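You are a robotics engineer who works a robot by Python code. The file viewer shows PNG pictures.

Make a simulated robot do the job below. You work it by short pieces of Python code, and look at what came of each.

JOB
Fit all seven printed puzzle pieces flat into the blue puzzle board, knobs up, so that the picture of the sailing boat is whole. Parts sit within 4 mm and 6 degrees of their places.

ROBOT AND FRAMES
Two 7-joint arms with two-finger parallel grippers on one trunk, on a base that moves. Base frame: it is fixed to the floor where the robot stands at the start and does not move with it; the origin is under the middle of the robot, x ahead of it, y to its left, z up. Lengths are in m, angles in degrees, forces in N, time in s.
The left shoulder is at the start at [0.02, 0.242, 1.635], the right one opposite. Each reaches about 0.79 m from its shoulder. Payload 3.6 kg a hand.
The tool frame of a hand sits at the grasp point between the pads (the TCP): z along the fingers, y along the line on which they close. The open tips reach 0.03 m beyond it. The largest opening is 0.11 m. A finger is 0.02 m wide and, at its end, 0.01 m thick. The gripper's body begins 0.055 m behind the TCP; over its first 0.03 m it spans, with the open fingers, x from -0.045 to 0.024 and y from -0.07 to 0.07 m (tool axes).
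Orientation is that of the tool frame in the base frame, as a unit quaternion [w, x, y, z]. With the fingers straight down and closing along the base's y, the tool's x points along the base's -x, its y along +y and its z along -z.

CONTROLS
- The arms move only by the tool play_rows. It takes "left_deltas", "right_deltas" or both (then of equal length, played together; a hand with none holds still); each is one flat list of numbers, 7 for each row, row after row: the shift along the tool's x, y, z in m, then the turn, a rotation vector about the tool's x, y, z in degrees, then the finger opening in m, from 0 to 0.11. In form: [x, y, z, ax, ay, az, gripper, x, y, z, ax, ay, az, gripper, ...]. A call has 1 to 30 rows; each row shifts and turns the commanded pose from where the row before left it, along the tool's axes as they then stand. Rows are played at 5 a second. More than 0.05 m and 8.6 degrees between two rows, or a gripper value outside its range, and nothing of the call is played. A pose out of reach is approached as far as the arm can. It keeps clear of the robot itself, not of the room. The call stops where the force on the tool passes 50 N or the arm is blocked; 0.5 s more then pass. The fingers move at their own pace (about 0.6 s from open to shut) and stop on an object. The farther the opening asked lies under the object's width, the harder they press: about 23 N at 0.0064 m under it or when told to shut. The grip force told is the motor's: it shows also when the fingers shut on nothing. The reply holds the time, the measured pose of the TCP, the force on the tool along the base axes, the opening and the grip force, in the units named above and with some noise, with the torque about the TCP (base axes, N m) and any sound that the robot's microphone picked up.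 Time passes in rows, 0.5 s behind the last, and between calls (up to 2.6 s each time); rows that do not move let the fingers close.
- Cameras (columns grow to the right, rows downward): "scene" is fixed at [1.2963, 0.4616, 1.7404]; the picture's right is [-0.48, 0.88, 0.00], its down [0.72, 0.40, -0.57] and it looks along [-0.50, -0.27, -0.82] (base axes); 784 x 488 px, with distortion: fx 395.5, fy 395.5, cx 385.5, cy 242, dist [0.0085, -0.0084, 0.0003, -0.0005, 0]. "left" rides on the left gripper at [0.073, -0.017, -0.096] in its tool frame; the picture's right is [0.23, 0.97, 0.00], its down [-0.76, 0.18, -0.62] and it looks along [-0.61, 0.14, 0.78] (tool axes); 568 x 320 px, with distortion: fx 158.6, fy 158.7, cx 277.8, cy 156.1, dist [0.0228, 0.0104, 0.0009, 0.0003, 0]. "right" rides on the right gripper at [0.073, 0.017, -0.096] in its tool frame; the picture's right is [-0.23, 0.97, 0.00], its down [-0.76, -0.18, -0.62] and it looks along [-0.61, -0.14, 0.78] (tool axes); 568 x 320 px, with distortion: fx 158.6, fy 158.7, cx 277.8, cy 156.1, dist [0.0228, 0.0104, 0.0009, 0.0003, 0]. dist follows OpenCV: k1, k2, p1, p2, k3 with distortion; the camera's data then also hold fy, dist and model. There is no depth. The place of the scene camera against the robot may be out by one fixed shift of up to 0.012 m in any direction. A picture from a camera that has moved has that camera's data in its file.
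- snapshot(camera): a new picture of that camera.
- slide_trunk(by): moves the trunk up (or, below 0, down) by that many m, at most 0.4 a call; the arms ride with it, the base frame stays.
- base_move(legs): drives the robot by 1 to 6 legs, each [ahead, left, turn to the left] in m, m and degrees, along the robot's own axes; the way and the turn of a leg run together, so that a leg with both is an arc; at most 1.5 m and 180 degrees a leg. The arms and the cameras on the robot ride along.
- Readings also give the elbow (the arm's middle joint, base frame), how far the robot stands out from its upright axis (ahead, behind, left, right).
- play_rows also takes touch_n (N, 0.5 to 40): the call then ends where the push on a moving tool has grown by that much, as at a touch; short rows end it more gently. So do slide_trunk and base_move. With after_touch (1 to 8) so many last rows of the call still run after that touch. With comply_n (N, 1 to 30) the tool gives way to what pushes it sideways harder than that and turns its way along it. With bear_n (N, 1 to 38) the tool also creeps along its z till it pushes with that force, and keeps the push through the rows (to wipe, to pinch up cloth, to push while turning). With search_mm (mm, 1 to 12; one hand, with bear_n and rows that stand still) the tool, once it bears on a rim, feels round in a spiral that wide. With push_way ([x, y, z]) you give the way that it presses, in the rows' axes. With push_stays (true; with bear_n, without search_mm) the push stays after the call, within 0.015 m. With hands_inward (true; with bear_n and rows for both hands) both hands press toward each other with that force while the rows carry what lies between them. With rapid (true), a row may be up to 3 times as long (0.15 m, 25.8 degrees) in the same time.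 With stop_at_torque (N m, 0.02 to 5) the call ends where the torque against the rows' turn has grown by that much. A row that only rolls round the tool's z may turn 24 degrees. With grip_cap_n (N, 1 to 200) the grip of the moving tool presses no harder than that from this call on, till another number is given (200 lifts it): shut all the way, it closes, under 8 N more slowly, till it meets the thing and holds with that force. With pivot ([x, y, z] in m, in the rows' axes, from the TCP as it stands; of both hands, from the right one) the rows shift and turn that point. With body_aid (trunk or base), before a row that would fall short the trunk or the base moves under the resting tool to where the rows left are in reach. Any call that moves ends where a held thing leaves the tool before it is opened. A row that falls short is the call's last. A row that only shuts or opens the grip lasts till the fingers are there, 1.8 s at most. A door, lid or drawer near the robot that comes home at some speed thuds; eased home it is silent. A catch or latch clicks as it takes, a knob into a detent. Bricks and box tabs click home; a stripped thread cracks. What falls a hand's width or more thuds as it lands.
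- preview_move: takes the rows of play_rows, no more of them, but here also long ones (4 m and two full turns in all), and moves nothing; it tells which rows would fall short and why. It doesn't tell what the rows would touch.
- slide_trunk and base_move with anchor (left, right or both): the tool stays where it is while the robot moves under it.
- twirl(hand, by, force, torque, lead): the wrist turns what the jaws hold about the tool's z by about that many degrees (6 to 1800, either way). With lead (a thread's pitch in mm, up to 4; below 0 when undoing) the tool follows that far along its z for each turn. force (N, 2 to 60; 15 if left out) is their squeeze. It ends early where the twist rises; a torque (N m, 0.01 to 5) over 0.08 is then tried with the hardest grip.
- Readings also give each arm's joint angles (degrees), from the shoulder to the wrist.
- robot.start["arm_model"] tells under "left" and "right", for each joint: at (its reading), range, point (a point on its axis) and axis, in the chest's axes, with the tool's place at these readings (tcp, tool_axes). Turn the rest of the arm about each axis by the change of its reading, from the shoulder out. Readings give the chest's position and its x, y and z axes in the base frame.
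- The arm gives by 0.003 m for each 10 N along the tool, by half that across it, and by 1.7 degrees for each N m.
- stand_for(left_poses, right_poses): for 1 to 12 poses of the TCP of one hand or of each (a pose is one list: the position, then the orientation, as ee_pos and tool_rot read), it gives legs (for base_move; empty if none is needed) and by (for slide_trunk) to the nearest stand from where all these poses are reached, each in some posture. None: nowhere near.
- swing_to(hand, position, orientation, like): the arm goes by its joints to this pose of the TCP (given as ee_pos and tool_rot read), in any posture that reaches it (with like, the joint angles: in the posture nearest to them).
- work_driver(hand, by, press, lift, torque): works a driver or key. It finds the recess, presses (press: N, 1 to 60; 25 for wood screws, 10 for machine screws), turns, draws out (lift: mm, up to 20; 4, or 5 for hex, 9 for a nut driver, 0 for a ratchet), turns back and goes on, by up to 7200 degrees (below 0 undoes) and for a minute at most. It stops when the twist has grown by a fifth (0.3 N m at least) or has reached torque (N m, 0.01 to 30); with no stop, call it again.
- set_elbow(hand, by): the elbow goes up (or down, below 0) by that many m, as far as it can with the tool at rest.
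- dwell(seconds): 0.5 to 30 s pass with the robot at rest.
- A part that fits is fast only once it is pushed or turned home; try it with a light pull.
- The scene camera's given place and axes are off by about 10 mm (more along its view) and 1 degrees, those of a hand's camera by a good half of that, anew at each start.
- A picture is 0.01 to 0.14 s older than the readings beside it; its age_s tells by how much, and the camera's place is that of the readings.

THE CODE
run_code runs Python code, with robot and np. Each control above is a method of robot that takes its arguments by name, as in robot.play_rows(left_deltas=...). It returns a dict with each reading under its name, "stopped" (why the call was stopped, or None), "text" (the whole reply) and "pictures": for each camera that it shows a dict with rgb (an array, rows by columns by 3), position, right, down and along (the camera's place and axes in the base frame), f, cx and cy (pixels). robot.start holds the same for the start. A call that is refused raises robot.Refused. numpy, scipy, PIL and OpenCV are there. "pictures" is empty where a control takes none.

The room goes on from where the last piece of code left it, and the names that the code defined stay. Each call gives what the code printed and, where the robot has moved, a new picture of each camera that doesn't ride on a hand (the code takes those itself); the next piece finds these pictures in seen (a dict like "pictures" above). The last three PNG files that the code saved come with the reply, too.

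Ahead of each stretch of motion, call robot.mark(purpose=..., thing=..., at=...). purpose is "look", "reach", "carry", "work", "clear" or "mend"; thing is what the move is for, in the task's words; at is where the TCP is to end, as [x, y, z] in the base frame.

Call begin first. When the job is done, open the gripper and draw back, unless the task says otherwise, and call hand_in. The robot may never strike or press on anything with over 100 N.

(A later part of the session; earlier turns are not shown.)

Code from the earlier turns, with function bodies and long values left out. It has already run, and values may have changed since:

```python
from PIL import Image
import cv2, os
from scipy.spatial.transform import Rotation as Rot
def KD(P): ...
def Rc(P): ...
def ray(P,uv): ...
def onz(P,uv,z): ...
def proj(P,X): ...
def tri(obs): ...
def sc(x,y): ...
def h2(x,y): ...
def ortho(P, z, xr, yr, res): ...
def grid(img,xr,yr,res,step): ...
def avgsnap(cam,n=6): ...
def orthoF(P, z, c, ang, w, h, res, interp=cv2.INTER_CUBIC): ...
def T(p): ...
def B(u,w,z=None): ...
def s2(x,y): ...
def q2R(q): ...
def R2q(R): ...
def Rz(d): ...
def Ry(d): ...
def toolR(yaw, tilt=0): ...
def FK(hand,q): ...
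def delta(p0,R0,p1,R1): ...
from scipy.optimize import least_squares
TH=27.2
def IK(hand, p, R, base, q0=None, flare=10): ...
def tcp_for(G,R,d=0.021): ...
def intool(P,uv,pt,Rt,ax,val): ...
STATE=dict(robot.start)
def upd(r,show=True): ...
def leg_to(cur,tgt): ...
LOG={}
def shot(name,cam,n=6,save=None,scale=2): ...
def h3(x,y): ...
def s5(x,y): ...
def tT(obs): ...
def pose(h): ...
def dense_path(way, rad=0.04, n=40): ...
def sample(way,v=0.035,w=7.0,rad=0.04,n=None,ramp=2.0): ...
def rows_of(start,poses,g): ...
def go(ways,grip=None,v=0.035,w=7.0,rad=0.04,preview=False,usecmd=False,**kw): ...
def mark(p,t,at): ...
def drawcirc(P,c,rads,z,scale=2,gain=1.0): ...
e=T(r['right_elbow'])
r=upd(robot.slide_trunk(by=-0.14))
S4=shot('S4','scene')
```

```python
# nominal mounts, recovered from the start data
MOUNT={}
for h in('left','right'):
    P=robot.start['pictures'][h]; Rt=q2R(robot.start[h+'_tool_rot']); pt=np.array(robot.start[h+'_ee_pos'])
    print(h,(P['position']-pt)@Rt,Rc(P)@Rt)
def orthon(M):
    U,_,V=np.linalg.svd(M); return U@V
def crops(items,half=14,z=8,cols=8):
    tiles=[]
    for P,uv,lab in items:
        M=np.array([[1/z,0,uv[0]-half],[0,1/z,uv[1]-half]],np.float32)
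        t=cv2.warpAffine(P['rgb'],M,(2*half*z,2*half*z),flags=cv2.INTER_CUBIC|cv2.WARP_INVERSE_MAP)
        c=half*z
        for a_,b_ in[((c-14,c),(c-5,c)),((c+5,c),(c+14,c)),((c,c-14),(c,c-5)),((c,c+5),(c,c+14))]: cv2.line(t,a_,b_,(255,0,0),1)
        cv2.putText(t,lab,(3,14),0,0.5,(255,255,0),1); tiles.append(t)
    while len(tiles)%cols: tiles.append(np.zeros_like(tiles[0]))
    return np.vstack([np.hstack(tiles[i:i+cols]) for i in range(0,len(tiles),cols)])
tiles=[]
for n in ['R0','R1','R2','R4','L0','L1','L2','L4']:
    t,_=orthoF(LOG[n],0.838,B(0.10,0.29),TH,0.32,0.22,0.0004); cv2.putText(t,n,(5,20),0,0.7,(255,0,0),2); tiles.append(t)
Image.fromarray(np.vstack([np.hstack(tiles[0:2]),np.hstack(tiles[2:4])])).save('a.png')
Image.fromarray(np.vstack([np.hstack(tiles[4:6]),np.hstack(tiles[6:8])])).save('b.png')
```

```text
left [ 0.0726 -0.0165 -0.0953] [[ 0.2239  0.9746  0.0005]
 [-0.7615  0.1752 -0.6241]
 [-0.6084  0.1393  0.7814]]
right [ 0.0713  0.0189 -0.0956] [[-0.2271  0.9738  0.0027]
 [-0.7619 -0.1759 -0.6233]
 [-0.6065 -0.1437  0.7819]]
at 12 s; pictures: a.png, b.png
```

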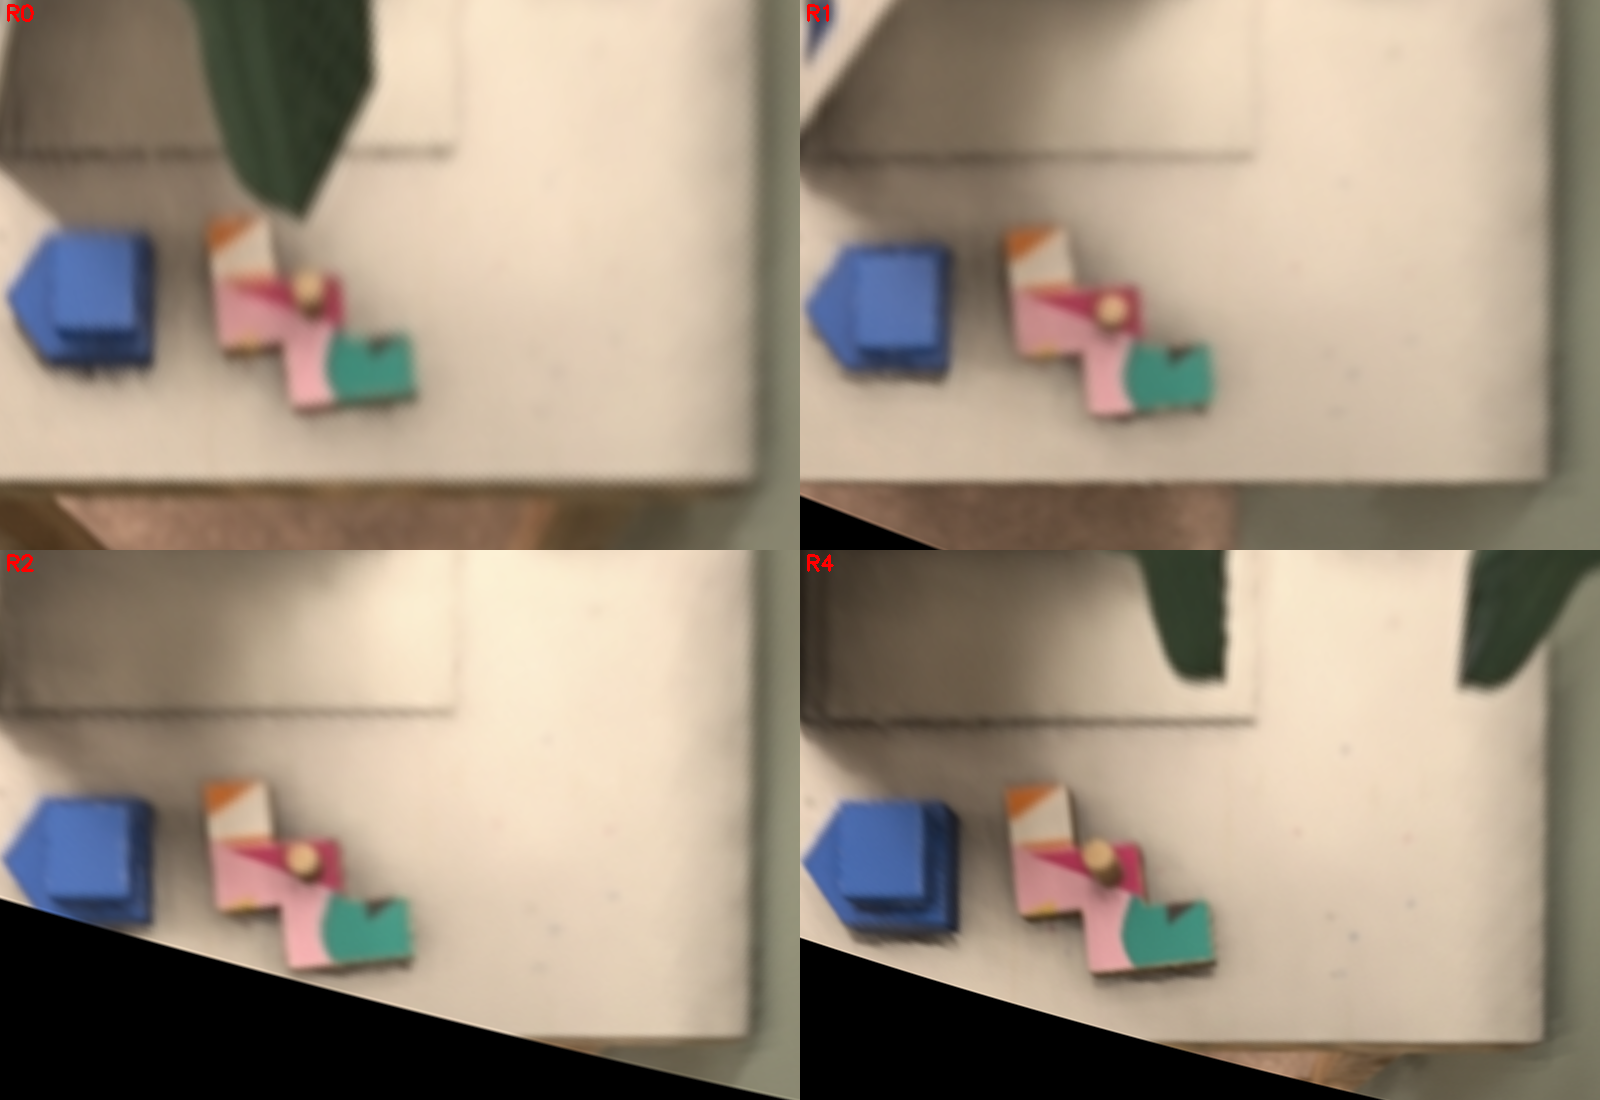

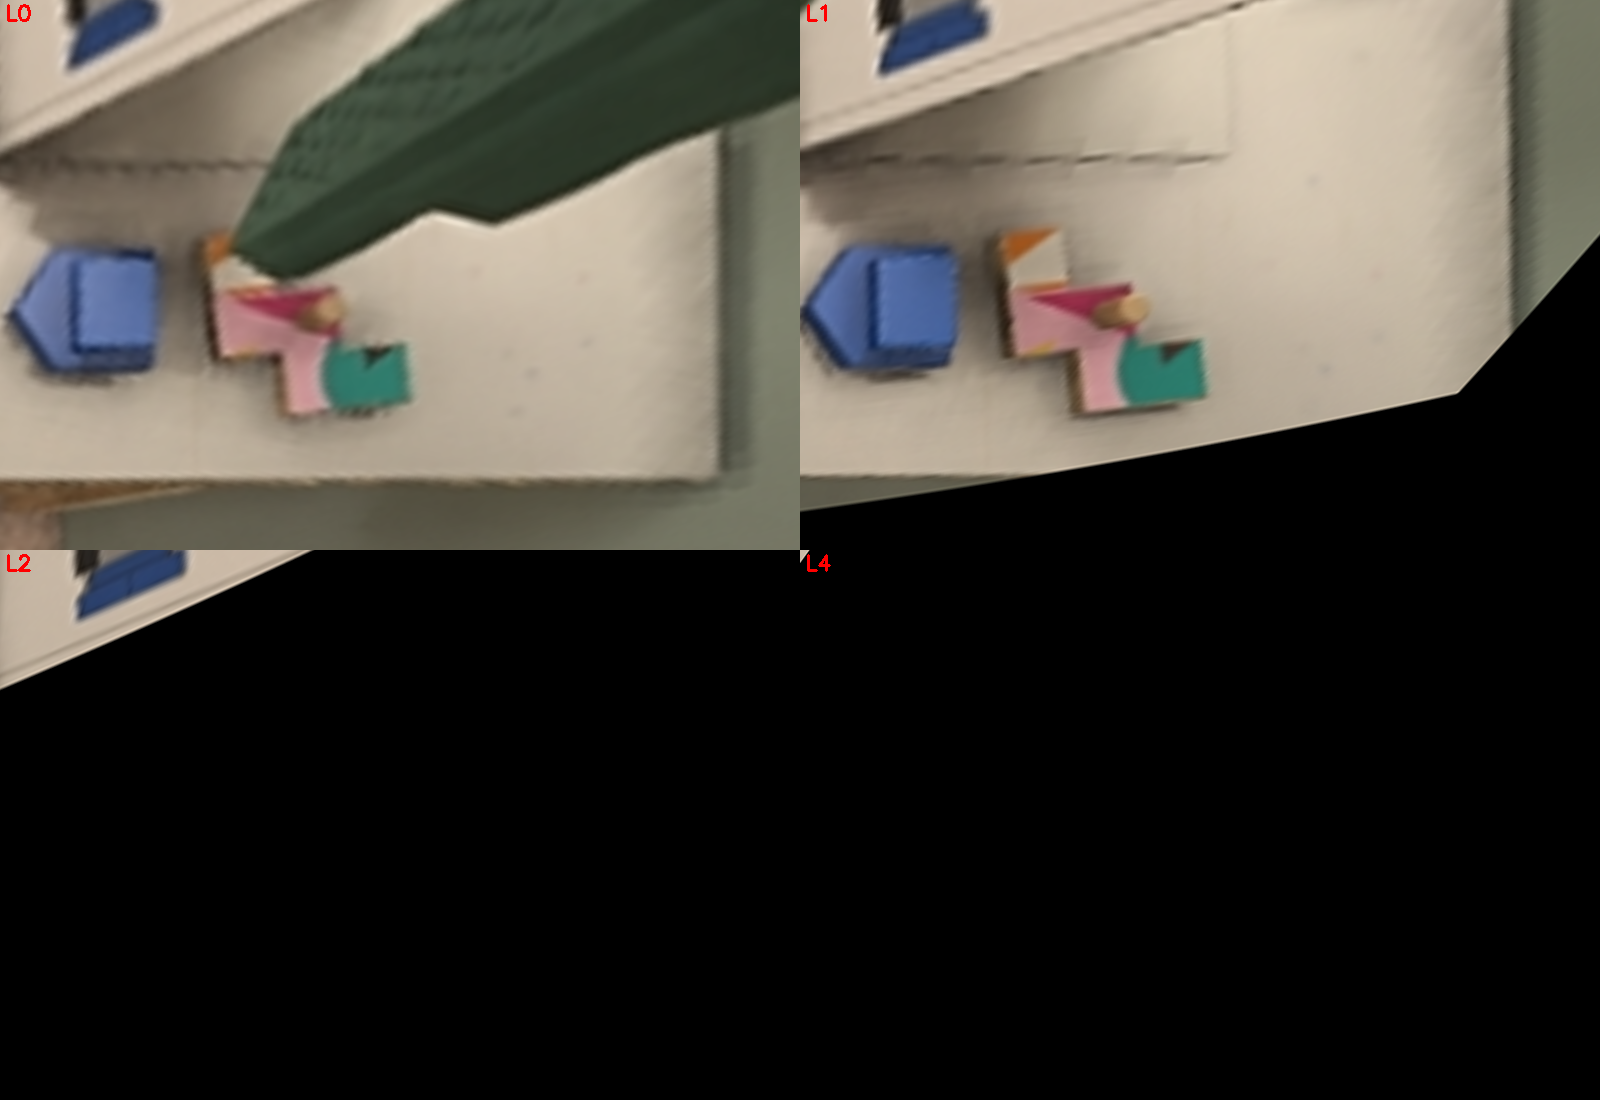

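```python
for h,n in(('left','L4'),('right','R4')):
    p,R=pose(h);P=LOG[n]; print(h,(P['position']-p)@R,(Rc(P)@R).ravel())
    P['tcp']=p;P['Rt']=R
def rd(p,q): return np.array(p),q2R(q)
for n,h,(p,R) in [('L0','left',rd(robot.start['left_ee_pos'],robot.start['left_tool_rot'])),('R0','right',rd(robot.start['right_ee_pos'],robot.start['right_tool_rot'])),('L1','left',rd([0.3469,0.2984,1.1295],[0,-0.174,0.985,0.001])),('R1','right',rd([0.482,-0.0026,1.126],[-0.001,-0.172,0.985,0.0]))]:
    P=LOG[n];print(n,(P['position']-p)@R,(Rc(P)@R).ravel());P['tcp']=p;P['Rt']=R
p,R=B(0.0635,0.3378,1.1229),toolR(TH-0.7,13.2);P=LOG['R2'];print('R2',(P['position']-p)@R);P['tcp']=p;P['Rt']=R
p,R=B(0.1078,-0.058,1.1219),toolR(TH+7.7,17.4);P=LOG['L2'];print('L2',(P['position']-p)@R);P['tcp']=p;P['Rt']=R
p,R=B(0.1334,-0.1562,1.122),toolR(TH+7.7,17.3);P=LOG['L3'];print('L3',(P['position']-p)@R);P['tcp']=p;P['Rt']=R
for i in range(3):
    t=robot.preview_move(right_deltas=[0,0,0,0,0,0,0.04]); 
print(t.keys())
```

```text
left [ 0.0728 -0.017  -0.0939] [ 0.2267  0.974  -0.0009 -0.7626  0.1769 -0.6222 -0.6058  0.1418  0.7829]
right [ 0.0729  0.0175 -0.0951] [-0.2262  0.974   0.0026 -0.7639 -0.1757 -0.621  -0.6044 -0.1424  0.7838]
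L0 [ 0.0726 -0.0165 -0.0953] [ 0.2239  0.9746  0.0005 -0.7615  0.1752 -0.6241 -0.6084  0.1393  0.7814]
R0 [ 0.0713  0.0189 -0.0956] [-0.2271  0.9738  0.0027 -0.7619 -0.1759 -0.6233 -0.6065 -0.1437  0.7819]
L1 [ 0.0732 -0.0178 -0.0968] [ 0.2256  0.9742  0.0017 -0.7625  0.1776 -0.6222 -0.6065  0.1389  0.7829]
R1 [ 0.0723  0.0173 -0.0948] [-0.2241  0.9745  0.001  -0.7624 -0.1747 -0.6232 -0.6071 -0.1404  0.7822]
R2 [ 0.0727  0.0176 -0.0937]
L2 [ 0.0729 -0.0161 -0.0944]
L3 [ 0.0721 -0.0167 -0.0937]
dict_keys(['stopped', 'text', 'every row is in reach', 'pictures'])
at 12 s; pictures: scene
```

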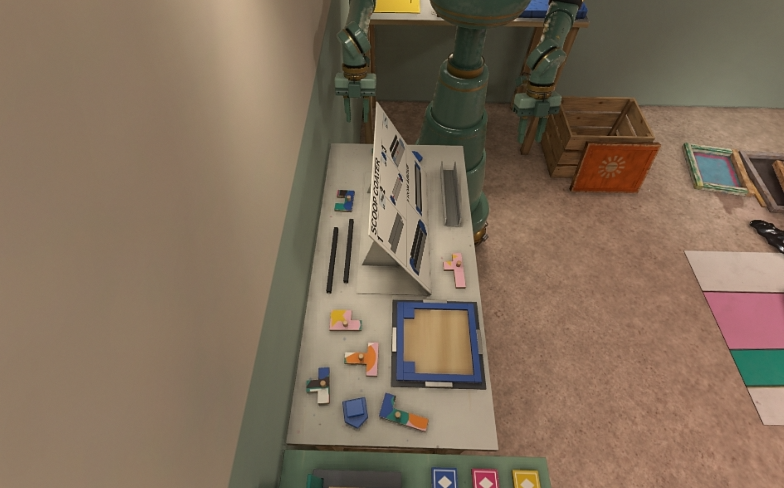

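```python
from scipy import ndimage as ndi
NOM={'left':(np.array([0.0728,-0.017,-0.0955]),orthon(np.array([[0.2255,0.9742,0],[-0.7625,0.1765,-0.6225],[-0.6065,0.1404,0.7826]]))),
     'right':(np.array([0.0728,0.017,-0.0955]),orthon(np.array([[-0.2255,0.9742,0],[-0.7625,-0.1765,-0.6225],[-0.6065,-0.1404,0.7826]])))}
def shot(name,cam,n=6,save=None,scale=2):
    P=avgsnap(cam,n); P['cam']=cam
    if cam!='scene': P['tcp'],P['Rt']=pose(cam); P['width']=STATE[cam+'_width']
    LOG[name]=P
    if save: Image.fromarray(P['rgb']).resize((P['rgb'].shape[1]*scale,P['rgb'].shape[0]*scale),Image.LANCZOS).save(save)
    return P
EXT={c:np.zeros(6) for c in('left','right','scene')}   # shift (camera axes, m), turn (rad)
DV={}
def toolpose(P):
    # blend of the tool reading and the camera's reported place
    t,Rm=NOM[P['cam']]; Rt2=orthon(Rc(P).T@Rm); Rt=orthon(P['Rt']+Rt2)
    return 0.5*(P['tcp']+P['position']-Rt@t),Rt
def cal(n,ext=None,dv=None):
    P=LOG[n]; e=EXT[P['cam']] if ext is None else ext
    if P['cam']=='scene': pos=np.array(P['position']);M=orthon(Rc(P)); p=Rt=None
    else:
        if 'tp' not in P: P['tp']=toolpose(P)
        p,Rt=P['tp']; d=DV.get(n,np.zeros(6)) if dv is None else dv
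        p=p+d[:3]; Rt=Rot.from_rotvec(d[3:]).as_matrix()@Rt
        t,Rm=NOM[P['cam']]; pos=p+Rt@t; M=Rm@Rt.T
    Q=dict(P); Q['position']=pos+e[:3]@M; M=Rot.from_rotvec(e[3:]).as_matrix()@M
    Q['right'],Q['down'],Q['along']=M; Q['p']=p;Q['R']=Rt
    return Q
def toolcam(cam,ext=None,rgb=None):
    e=EXT[cam] if ext is None else ext; t,M=NOM[cam]
    Q={k:LOG['L0' if cam=='left' else 'R0'][k] for k in('f','fy','cx','cy','dist')}
    Q['position']=t+e[:3]@M; Q['right'],Q['down'],Q['along']=Rot.from_rotvec(e[3:]).as_matrix()@M; Q['rgb']=rgb
    return Q
def patch(Q,X,size,res):
    img,f=orthoF(Q,X[2],X,TH,size,size,res); return img.astype(np.float32),f
def prep(a,s1,s2):
    a=np.log(a+12); return cv2.GaussianBlur(a,(0,0),s1)-cv2.GaussianBlur(a,(0,0),s2)
def match(Qref,Q,X,half=0.007,srch=0.008,res=0.00025):
    size=2*(half+srch)+0.012
    a,_=patch(Qref,X,size,res); b,f=patch(Q,X,size,res)
    a=prep(a,0.0008/res,0.005/res);b=prep(b,0.0008/res,0.005/res)
    c=a.shape[0]//2;h=int(half/res);s=int(srch/res)
    m=cv2.matchTemplate(b[c-h-s:c+h+s+1,c-h-s:c+h+s+1],a[c-h:c+h+1,c-h:c+h+1],cv2.TM_CCOEFF_NORMED)
    i,j=np.unravel_index(m.argmax(),m.shape)
    if min(i,j)==0 or max(i,j)==m.shape[0]-1: return None,0
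    di=0.5*(m[i-1,j]-m[i+1,j])/(m[i-1,j]-2*m[i,j]+m[i+1,j]); dj=0.5*(m[i,j-1]-m[i,j+1])/(m[i,j-1]-2*m[i,j]+m[i,j+1])
    xy=f(a.shape[1]/2+j+dj-s,a.shape[0]/2+i+di-s)
    return proj(Q,np.r_[xy,X[2]])[0],float(m.max())
# manual seeds from the rectified tiles (z=0.838, reported camera data)
def tile2uv(n,x,y):
    _,f=orthoF(LOG[n],0.838,B(0.10,0.29),TH,0.32,0.22,0.004); return proj(LOG[n],np.r_[f(x/10,y/10),0.838])[0]
seed={'spA':dict(R0=(548,180),R1=(543,184),R2=(548,189),R4=(545,198),L1=(513,180)),
 'spB':dict(R0=(612,335),R1=(612,345),R2=(613,346),R4=(611,353),L0=(585,345),L1=(581,340)),
 'spC':dict(R0=(547,370),R1=(548,378),R2=(553,379),R4=(553,386),L0=(533,373),L1=(525,369)),
 'spD':dict(R0=(540,410),R1=(537,412),R2=(540,417),R4=(537,424),L0=(517,412),L1=(512,408)),
 'plate':dict(R0=(455,152),R1=(453,156),R2=(455,162),R4=(455,170),L1=(428,156)),
 'tcA':dict(R0=(755,483),R1=(750,481),R2=(750,487),R4=(745,492),L0=(719,479)),
 'Wtri':dict(R0=(377,345),R1=(378,353),R2=(378,358),R4=(376,361),L0=(375,353),L1=(373,349)),
 'Wmag':dict(R0=(245,287),R1=(243,296),R2=(241,299),R4=(241,302),L1=(241,297)),
 'Wora':dict(R0=(222,231),R1=(220,240),R2=(219,243),R4=(220,246),L1=(220,241)),
 'Wknob':dict(R0=(309,286),R1=(311,311),R2=(303,309),R4=(298,303),L0=(330,308),L1=(335,306))}
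OBS={k:{n:tile2uv(n,*p) for n,p in v.items()} for k,v in seed.items()}
OBS['Uknob']=dict(R1=h3(822,463),R0=h2(690,334),S0=s5(194,990),R2=h3(852,377),R4=h3(870,498))
OBS['top']=dict(R1=h3(893,549),S0=s5(332,508))
OBS['tcA']['S0']=sc(244,94); OBS['tcB']=dict(L1=h3(752,71),L0=h2(580,89),S0=sc(773,102))
OBS['Yknob']=dict(S0=sc(757,570),L1=h3(712,554),R2=h3(1139,453))
OBS['rodA']=dict(S0=sc(326,398),R1=h3(856,499),R2=h3(877,413),R4=h3(896,521))
OBS['rodB']=dict(S0=sc(264,430),R1=h3(831,527),R2=h3(846,440),R4=h3(858,545))
SIG={'Uknob':0.6,'top':0.6,'tcA':0.6,'tcB':0.6,'Yknob':0.7,'rodA':0.8,'rodB':0.8,'plate':0.6}
FING={'right':[((0.01,-0.055,0.03),h3(652,415)),((-0.01,-0.055,0.03),h3(680,465)),((0.01,0.055,0.03),h3(1063,333)),((-0.01,0.055,0.03),h3(1060,392)),((0.01,-0.02,0.03),h3(771,393)),((-0.01,-0.02,0.03),h3(789,447)),((0.01,0.02,0.03),h3(926,359))],
      'left':[((0.01,-0.055,0.03),h3(641,335)),((-0.01,-0.055,0.03),h3(641,393)),((0.01,0.055,0.03),h3(1008,414)),((-0.01,0.055,0.03),h3(982,462))]}
PTS={}
def BA(verbose=True,fs=1.0):
    keys=[k for k in OBS if len(OBS[k])>=2]; views=sorted({n for k in keys for n in OBS[k] if LOG[n]['cam']!='scene'})
    for k in keys:
        if k not in PTS: PTS[k]=tri([(cal(n),uv) for n,uv in OBS[k].items()])[0]
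    cams=['left','right','scene']
    x0=np.r_[np.concatenate([EXT[c] for c in cams]),np.concatenate([DV.get(n,np.zeros(6)) for n in views]),np.concatenate([PTS[k] for k in keys])]
    allv=sorted({n for k in keys for n in OBS[k]})
    idx={n:[i for i,k in enumerate(keys) if n in OBS[k]] for n in allv}
    uvs={n:np.array([OBS[keys[i]][n] for i in idx[n]]) for n in allv}; sg={n:np.array([SIG.get(keys[i],0.3) for i in idx[n]]) for n in allv}
    def un(x): return {c:x[6*i:6*i+6] for i,c in enumerate(cams)},{n:x[18+6*i:24+6*i] for i,n in enumerate(views)},x[18+6*len(views):].reshape(-1,3)
    def res(x,det=False):
        E,D,X=un(x); r=[];dd={}
        for n in allv:
            e=proj(cal(n,E[LOG[n]['cam']],D.get(n)),X[idx[n]])-uvs[n]; dd[n]=e; r.append((e/sg[n][:,None]).ravel())
        for c in FING:
            e=proj(toolcam(c,E[c]),[f[0] for f in FING[c]])-np.array([f[1] for f in FING[c]]); dd[c]=e; r.append(e.ravel()/fs)
        if det: return dd
        for c in cams: r.append(E[c]/(np.array([.012]*3+[.015]*3) if c=='scene' else np.array([.005]*3+[.009]*3)))
        for n in views: r.append(D[n]/np.array([.0005]*3+[.0013]*3))
        return np.concatenate(r)
    s=least_squares(res,x0,loss='soft_l1',f_scale=2,x_scale=0.001)
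    E,D,X=un(s.x); EXT.update(E);DV.update(D);PTS.update(dict(zip(keys,X)))
    if verbose:
        cov=np.sqrt(np.diag(np.linalg.inv(s.jac.T@s.jac))); Ec,_,Xc=un(cov)
        for c in cams: print(c,(E[c][:3]*1000).round(1),np.degrees(E[c][3:]).round(2),'+-',(Ec[c][:3]*1000).round(1),np.degrees(Ec[c][3:]).round(2))
        for i,k in enumerate(keys): print(k,T(X[i]),(Xc[i]*1000).round(1))
        for n,e in res(s.x,True).items(): print(n,'rms %.2f max %.2f'%(np.sqrt((e**2).mean()),np.abs(e).max()),end='; ')
        print(); print(res(s.x,True)['right'].round(1).tolist(),res(s.x,True)['left'].round(1).tolist())
BA()
```

```text
left [ 2.4 -0.7 -1.4] [0.36 0.02 0.31] +- [0.8 0.8 1.1] [0.23 0.21 0.16]
right [-6.4 -2.1 12.9] [-0.02 -0.54  0.05] +- [0.6 0.6 0.9] [0.21 0.2  0.17]
scene [ 5.4 16.7  3.8] [0.62 0.25 0.05] +- [ 6.7 10.8  6.7] [0.49 0.34 0.32]
spA [0.1465 0.355  0.8177] [1.5 1.  1.8]
spB [0.0801 0.3819 0.8205] [1.4 0.9 1.9]
spC [0.0669 0.3577 0.8202] [1.3 0.9 1.9]
spD [0.051  0.3521 0.8206] [1.2 0.9 1.8]
plate [0.1561 0.317  0.8202] [1.5 1.1 2. ]
tcA [0.0239 0.4399 0.817 ] [1.6 1.4 3. ]
Wtri [0.0735 0.2865 0.828 ] [1.1 0.8 1.5]
Wmag [0.0958 0.2325 0.8292] [1.  0.9 1.4]
Wora [0.1183 0.2235 0.829 ] [1.  0.9 1.4]
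Wknob [0.0885 0.2596 0.842 ] [1.  0.8 1.4]
Uknob [0.2773 0.3569 0.8391] [2.5 1.5 2.5]
top [0.1552 0.2759 1.0807] [2.4 1.2 2.2]
tcB [0.0216 0.0006 0.8166] [1.3 1.2 4.7]
Yknob [0.4859 0.0493 0.8351] [3.1 2.7 3.2]
rodA [0.3452 0.3436 0.8241] [3.  2.  2.9]
rodB [0.3756 0.3843 0.825 ] [3.2 2.1 2.9]
L0 rms 0.30 max 0.69; L1 rms 0.32 max 0.74; R0 rms 0.33 max 0.92; R1 rms 0.30 max 0.82; R2 rms 0.29 max 0.86; R4 rms 0.25 max 0.67; S0 rms 0.21 max 0.49; right rms 1.05 max 2.03; left rms 0.44 max 0.91; 
[[-0.0, -0.3], [0.6, 1.3], [-0.1, -1.4], [-1.0, 2.0], [0.5, -1.2], [1.2, 0.3], [-1.8, -0.1]] [[0.1, -0.3], [0.6, 0.9], [0.0, -0.4], [-0.4, 0.1]]
at 12 s; pictures: none, as the robot has not moved
```

```python
def overlay(Q,polys,box,z=8,gain=1.0,col=(255,0,0)):
    x0,y0,x1,y1=box
    M=np.array([[1/z,0,x0],[0,1/z,y0]],np.float32)
    t=cv2.warpAffine(Q['rgb'],M,(int((x1-x0)*z),int((y1-y0)*z)),flags=cv2.INTER_CUBIC|cv2.WARP_INVERSE_MAP)
    t=np.clip(255*(t/255.)**(1/gain),0,255).astype(np.uint8)
    for pl in polys:
        pl=np.array(pl,float)
        if len(pl)>1: pl=np.vstack([np.linspace(pl[i],pl[i+1],8) for i in range(len(pl)-1)])
        uv=proj(Q,pl); uv=uv[uv[:,0]>-1000]
        if len(uv)==0: continue
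        uv=((uv-[x0,y0])*z*16).astype(np.int32)
        if len(uv)==1: cv2.circle(t,tuple(int(v) for v in uv[0]),48,col,1,cv2.LINE_AA,4)
        else: cv2.polylines(t,[uv],False,col,1,cv2.LINE_AA,4)
    return t
def fingers(wd):
    return [[(0.01,s*wd/2,-0.05),(0.01,s*wd/2,0.03),(-0.01,s*wd/2,0.03),(-0.01,s*wd/2,-0.05)] for s in(-1,1)]+[[(0.01,s*wd/2,0.03),(0.01,s*(wd/2+.01),0.03),(0.01,s*(wd/2+.01),0.0)] for s in(-1,1)]
a=overlay(toolcam('right',rgb=LOG['R4']['rgb']),fingers(0.04),(190,100,390,230),7,1.8)
b=overlay(toolcam('left',rgb=LOG['L4']['rgb']),fingers(0.04),(170,100,370,230),7,1.8)
Image.fromarray(np.vstack([a,b])).save('a.png')
a=overlay(toolcam('right',rgb=LOG['R1']['rgb']),fingers(0.11),(140,100,460,230),5,1.8)
b=overlay(toolcam('left',rgb=LOG['L1']['rgb']),fingers(0.11),(100,100,420,230),5,1.8)
Image.fromarray(np.vstack([a,b])).save('b.png')
BA(fs=30)
```

```text
left [ 0.3  0.6 -8.4] [0.47 0.17 0.03] +- [2.7 3.1 3.5] [0.34 0.35 0.27]
right [-6.3  1.2  5.3] [-0.2  -0.09 -0.1 ] +- [2.7 2.7 2.8] [0.24 0.26 0.23]
scene [ 2.4 14.   4.1] [ 0.4   0.25 -0.29] +- [ 7.5 10.4  7.7] [0.48 0.34 0.36]
spA [0.1414 0.3562 0.8249] [2.3 2.8 3.3]
spB [0.0751 0.3828 0.8276] [2.3 2.7 3.3]
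spC [0.062  0.3584 0.8274] [2.2 2.7 3.3]
spD [0.0462 0.3527 0.8278] [2.2 2.6 3.3]
plate [0.1512 0.3184 0.8276] [2.3 2.7 3.4]
tcA [0.0186 0.4406 0.8239] [2.6 3.  4. ]
Wtri [0.069  0.2873 0.8356] [2.  2.4 3.2]
Wmag [0.0916 0.2336 0.8368] [1.8 2.3 3.1]
Wora [0.1141 0.2249 0.8366] [1.9 2.4 3.1]
Wknob [0.0842 0.2606 0.8497] [1.9 2.4 3.1]
Uknob [0.2726 0.3592 0.8455] [3.  3.2 3.5]
top [0.1528 0.2767 1.0873] [2.9 2.7 3.5]
tcB [0.0189 0.0022 0.8228] [2.  2.2 5.2]
Yknob [0.4832 0.0535 0.8413] [3.5 3.8 4. ]
rodA [0.3405 0.3463 0.8303] [3.5 3.5 3.8]
rodB [0.3705 0.3872 0.8312] [3.7 3.6 3.8]
L0 rms 0.27 max 0.65; L1 rms 0.29 max 0.60; R0 rms 0.33 max 0.99; R1 rms 0.30 max 0.79; R2 rms 0.26 max 0.67; R4 rms 0.26 max 0.69; S0 rms 0.18 max 0.39; right rms 2.95 max 4.57; left rms 3.18 max 6.17; 
[[4.6, -2.4], [4.4, -1.6], [-3.5, -2.6], [-3.8, -0.3], [2.7, -3.0], [3.1, -2.4], [-2.4, -1.6]] [[6.1, 0.4], [6.2, 0.6], [0.0, -1.6], [0.1, -1.6]]
at 12 s; pictures: a.png, b.png
```

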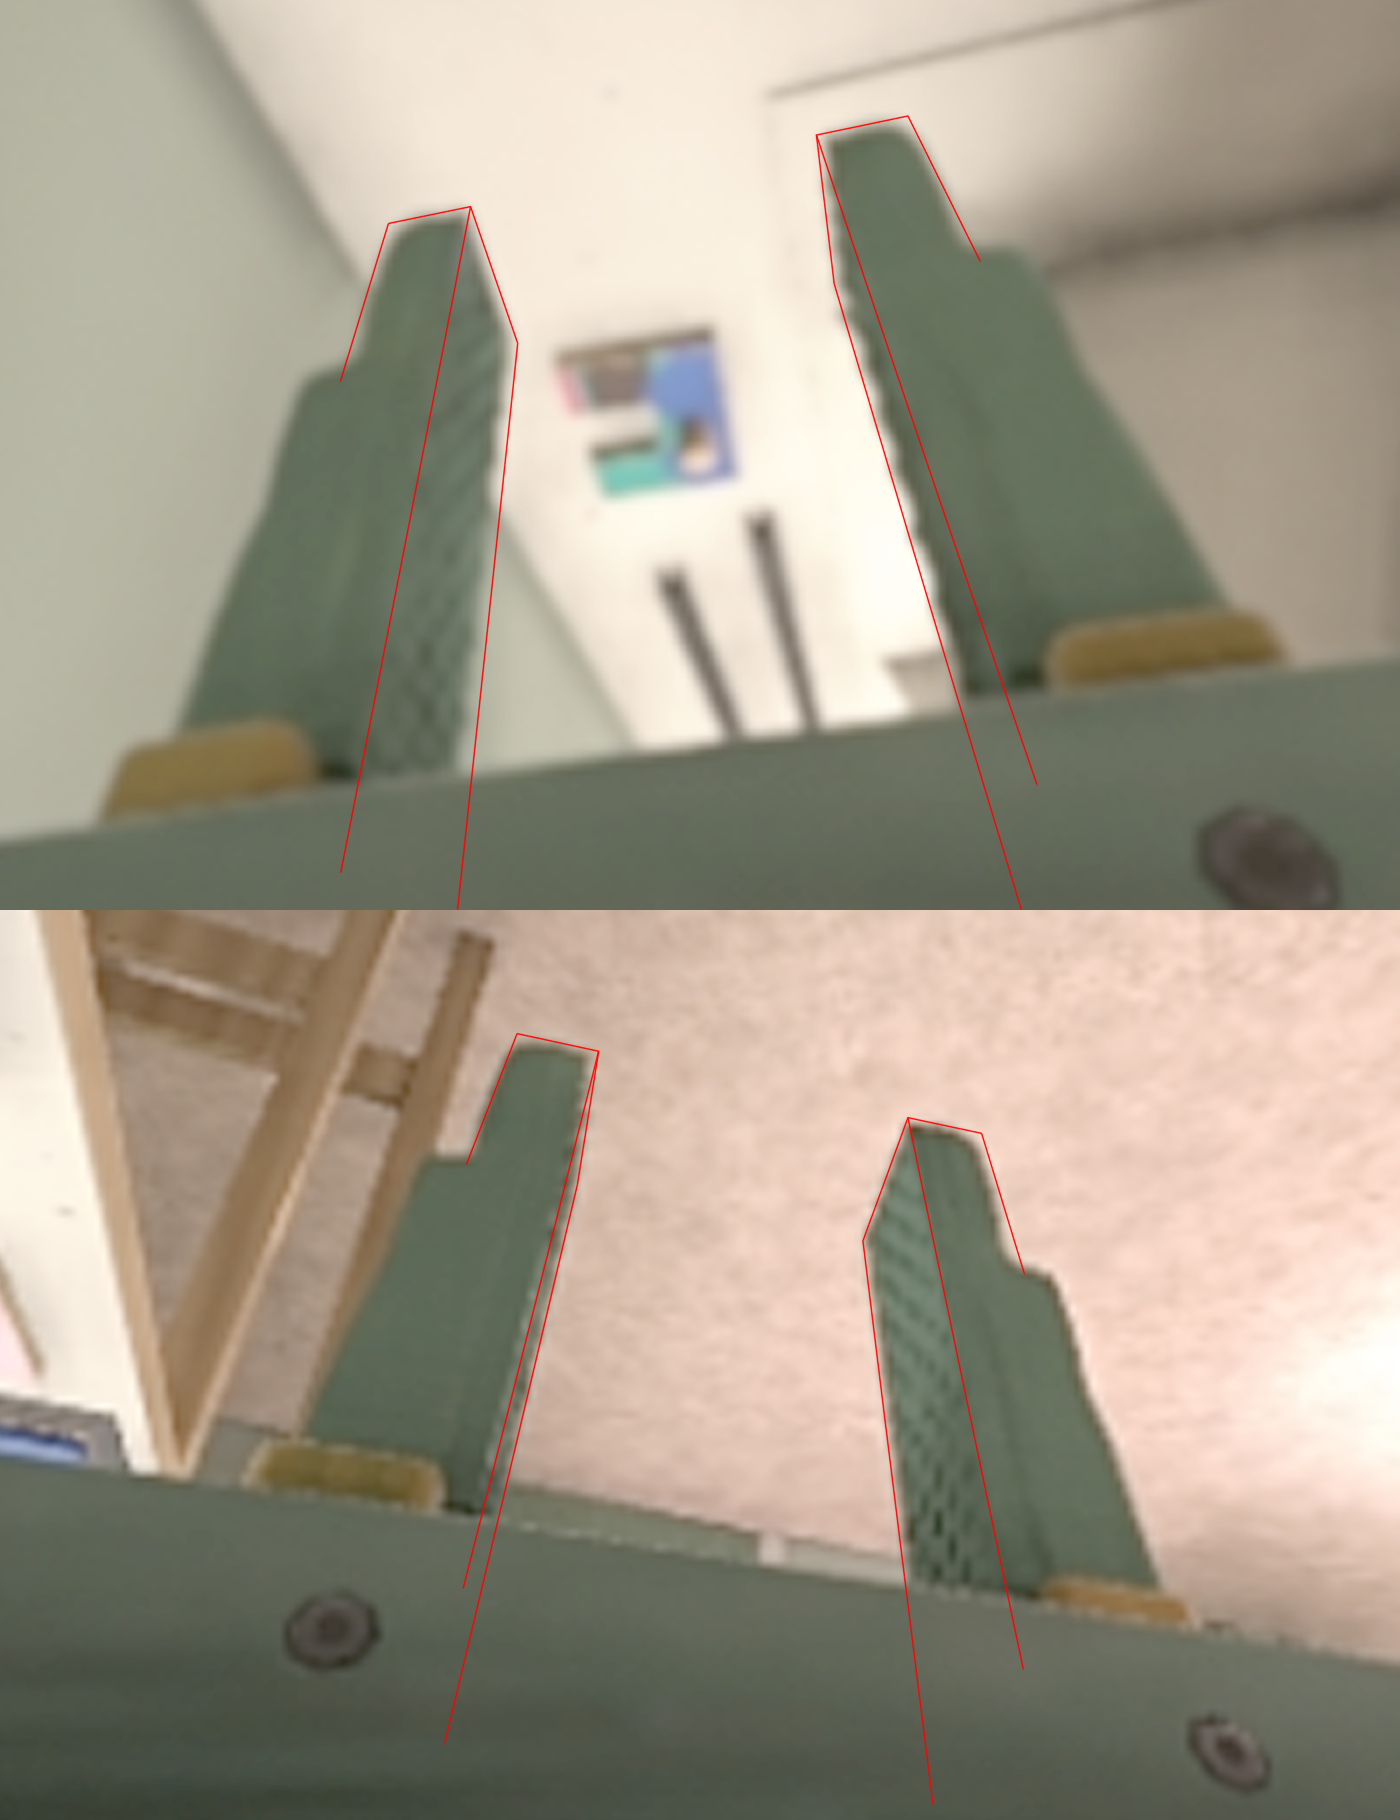

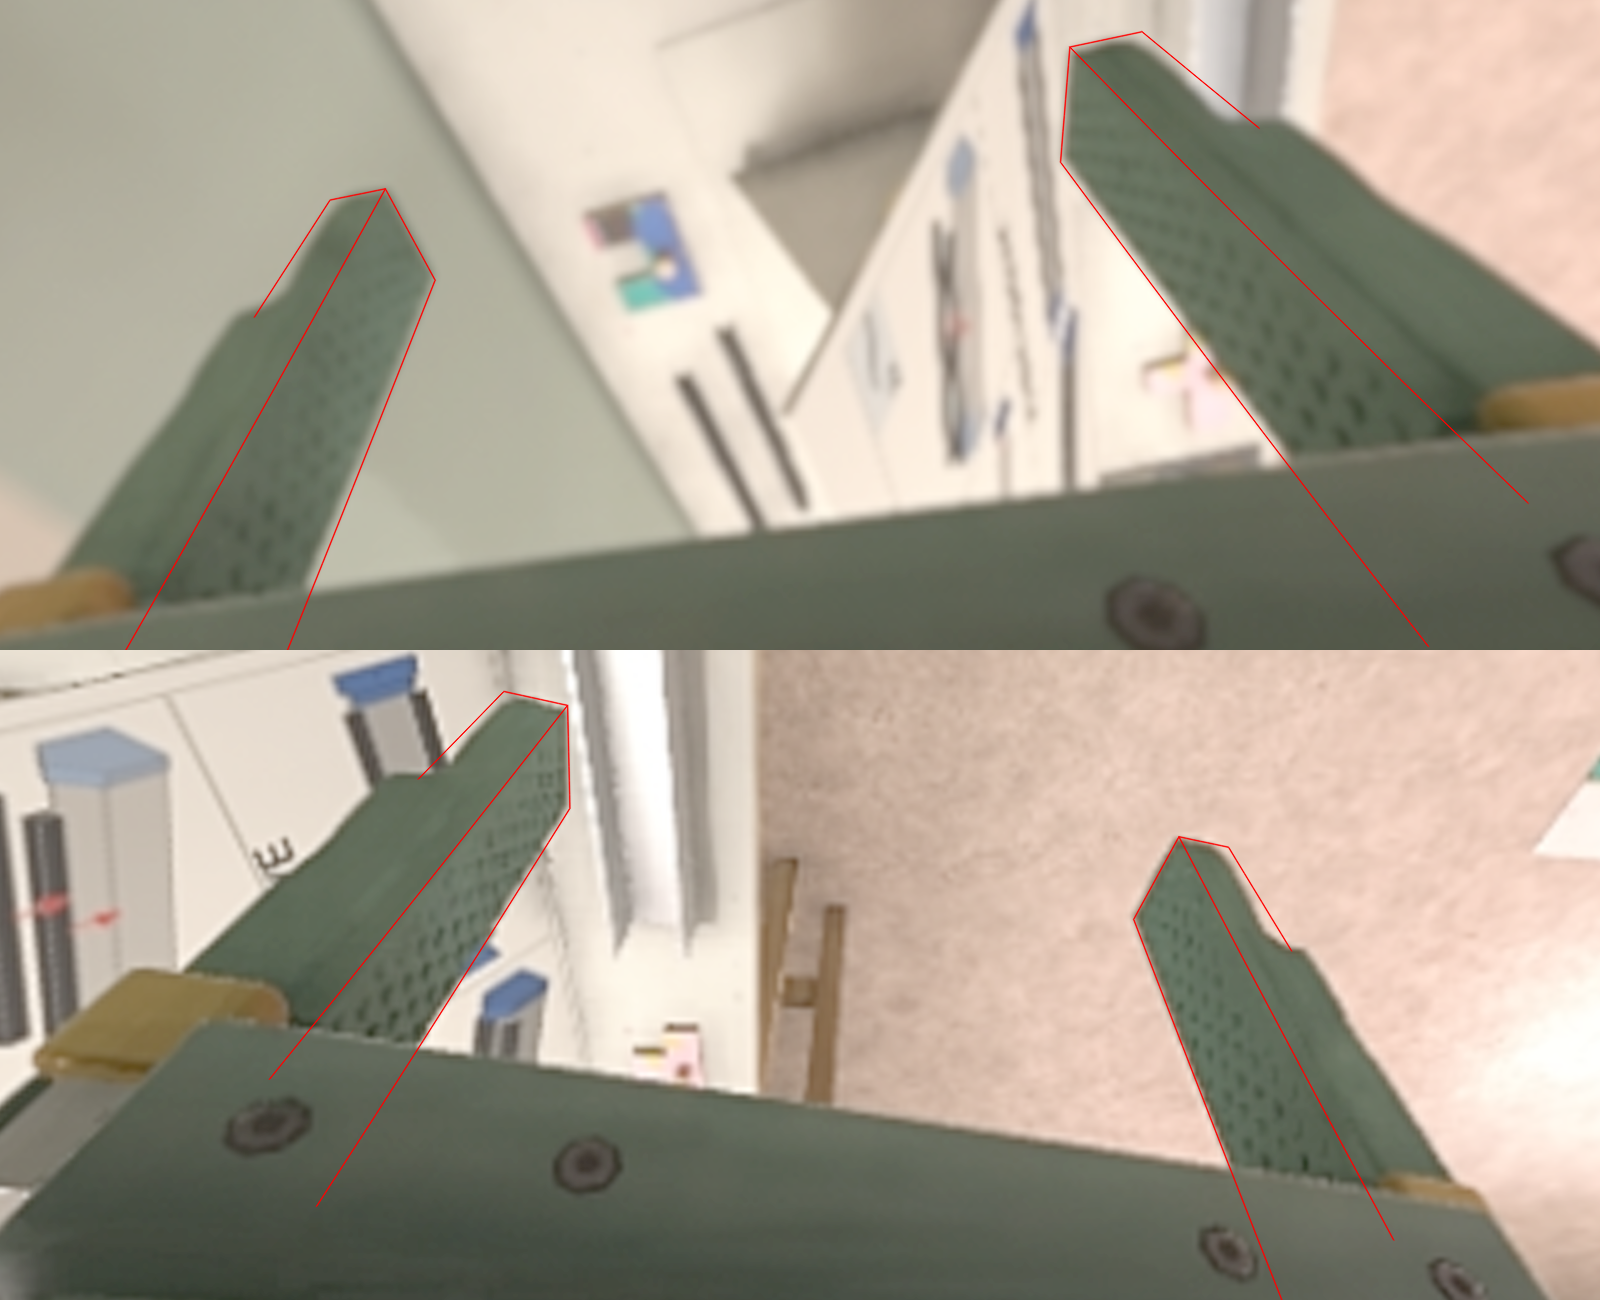

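```python
BA(verbose=False)
mark('reach','U-shaped puzzle piece',B(0.22,0.356,0.97))
r=go({'right':[(B(0.10,0.355,0.982),toolR(TH,15)),(B(0.15,0.356,0.978),toolR(TH,15))]},v=0.03)
shot('R5','right')
if r['stopped'] is None and T(r['right_elbow'])[1]<0.36:
    r=go({'right':[(B(0.22,0.356,0.97),toolR(TH,15))]},v=0.03)
    shot('R6','right',save='r.png',scale=3)
S4=shot('S6','scene')
Image.fromarray(S4['rgb']).crop((310,0,620,240)).resize((1550,1200),Image.LANCZOS).save('a.png')
```

```text
t 13.3 stopped: None
left T [ 0.1341 -0.1552  0.9822] yaw 7.7 tilt 17.4 F [-0.4, 0.3, 0.5] w 0.0399 g 0.1 elbowT [-0.194 -0.249  1.184] q [-1.2, 2.1, -13.7, 93.9, 20.2, -91.7, 56.9]
right T [0.1494 0.356  0.9777] yaw -0.2 tilt 14.7 F [0.6, 0.4, 0.2] w 0.0401 g 0.1 elbowT [-0.181  0.32   1.21 ] q [14.5, 15.3, -7.1, 73.2, 42.4, -84.7, 19.3]
base T [-0.2675 -0.0092] -7.199999999999999 chest [0.0527, 0.0905, 1.494] out [0.488, 0.328, 0.3, 0.38]
["right joints allow a turn about the tool's z of: [130.0, -210.0]", 'stops so far: 1']
t 14.7 stopped: None
left T [ 0.1342 -0.1552  0.9821] yaw 7.7 tilt 17.3 F [0.0, 0.0, 0.1] w 0.0399 g 0.1 elbowT [-0.194 -0.249  1.184] q [-1.2, 2.1, -13.7, 93.9, 20.2, -91.7, 56.9]
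right T [0.2211 0.3558 0.97  ] yaw 0.3 tilt 15.2 F [0.2, -0.3, -0.2] w 0.0401 g 0.0 elbowT [-0.102  0.313  1.246] q [31.4, 11.7, -11.2, 46.8, 38.3, -72.6, 11.9]
base T [-0.2674 -0.0091] -7.199999999999999 chest [0.0528, 0.0906, 1.494] out [0.559, 0.328, 0.301, 0.364]
["right joints allow a turn about the tool's z of: [210.0, -200.0]", 'stops so far: 1']
at 15 s; pictures: scene, r.png, a.png
```

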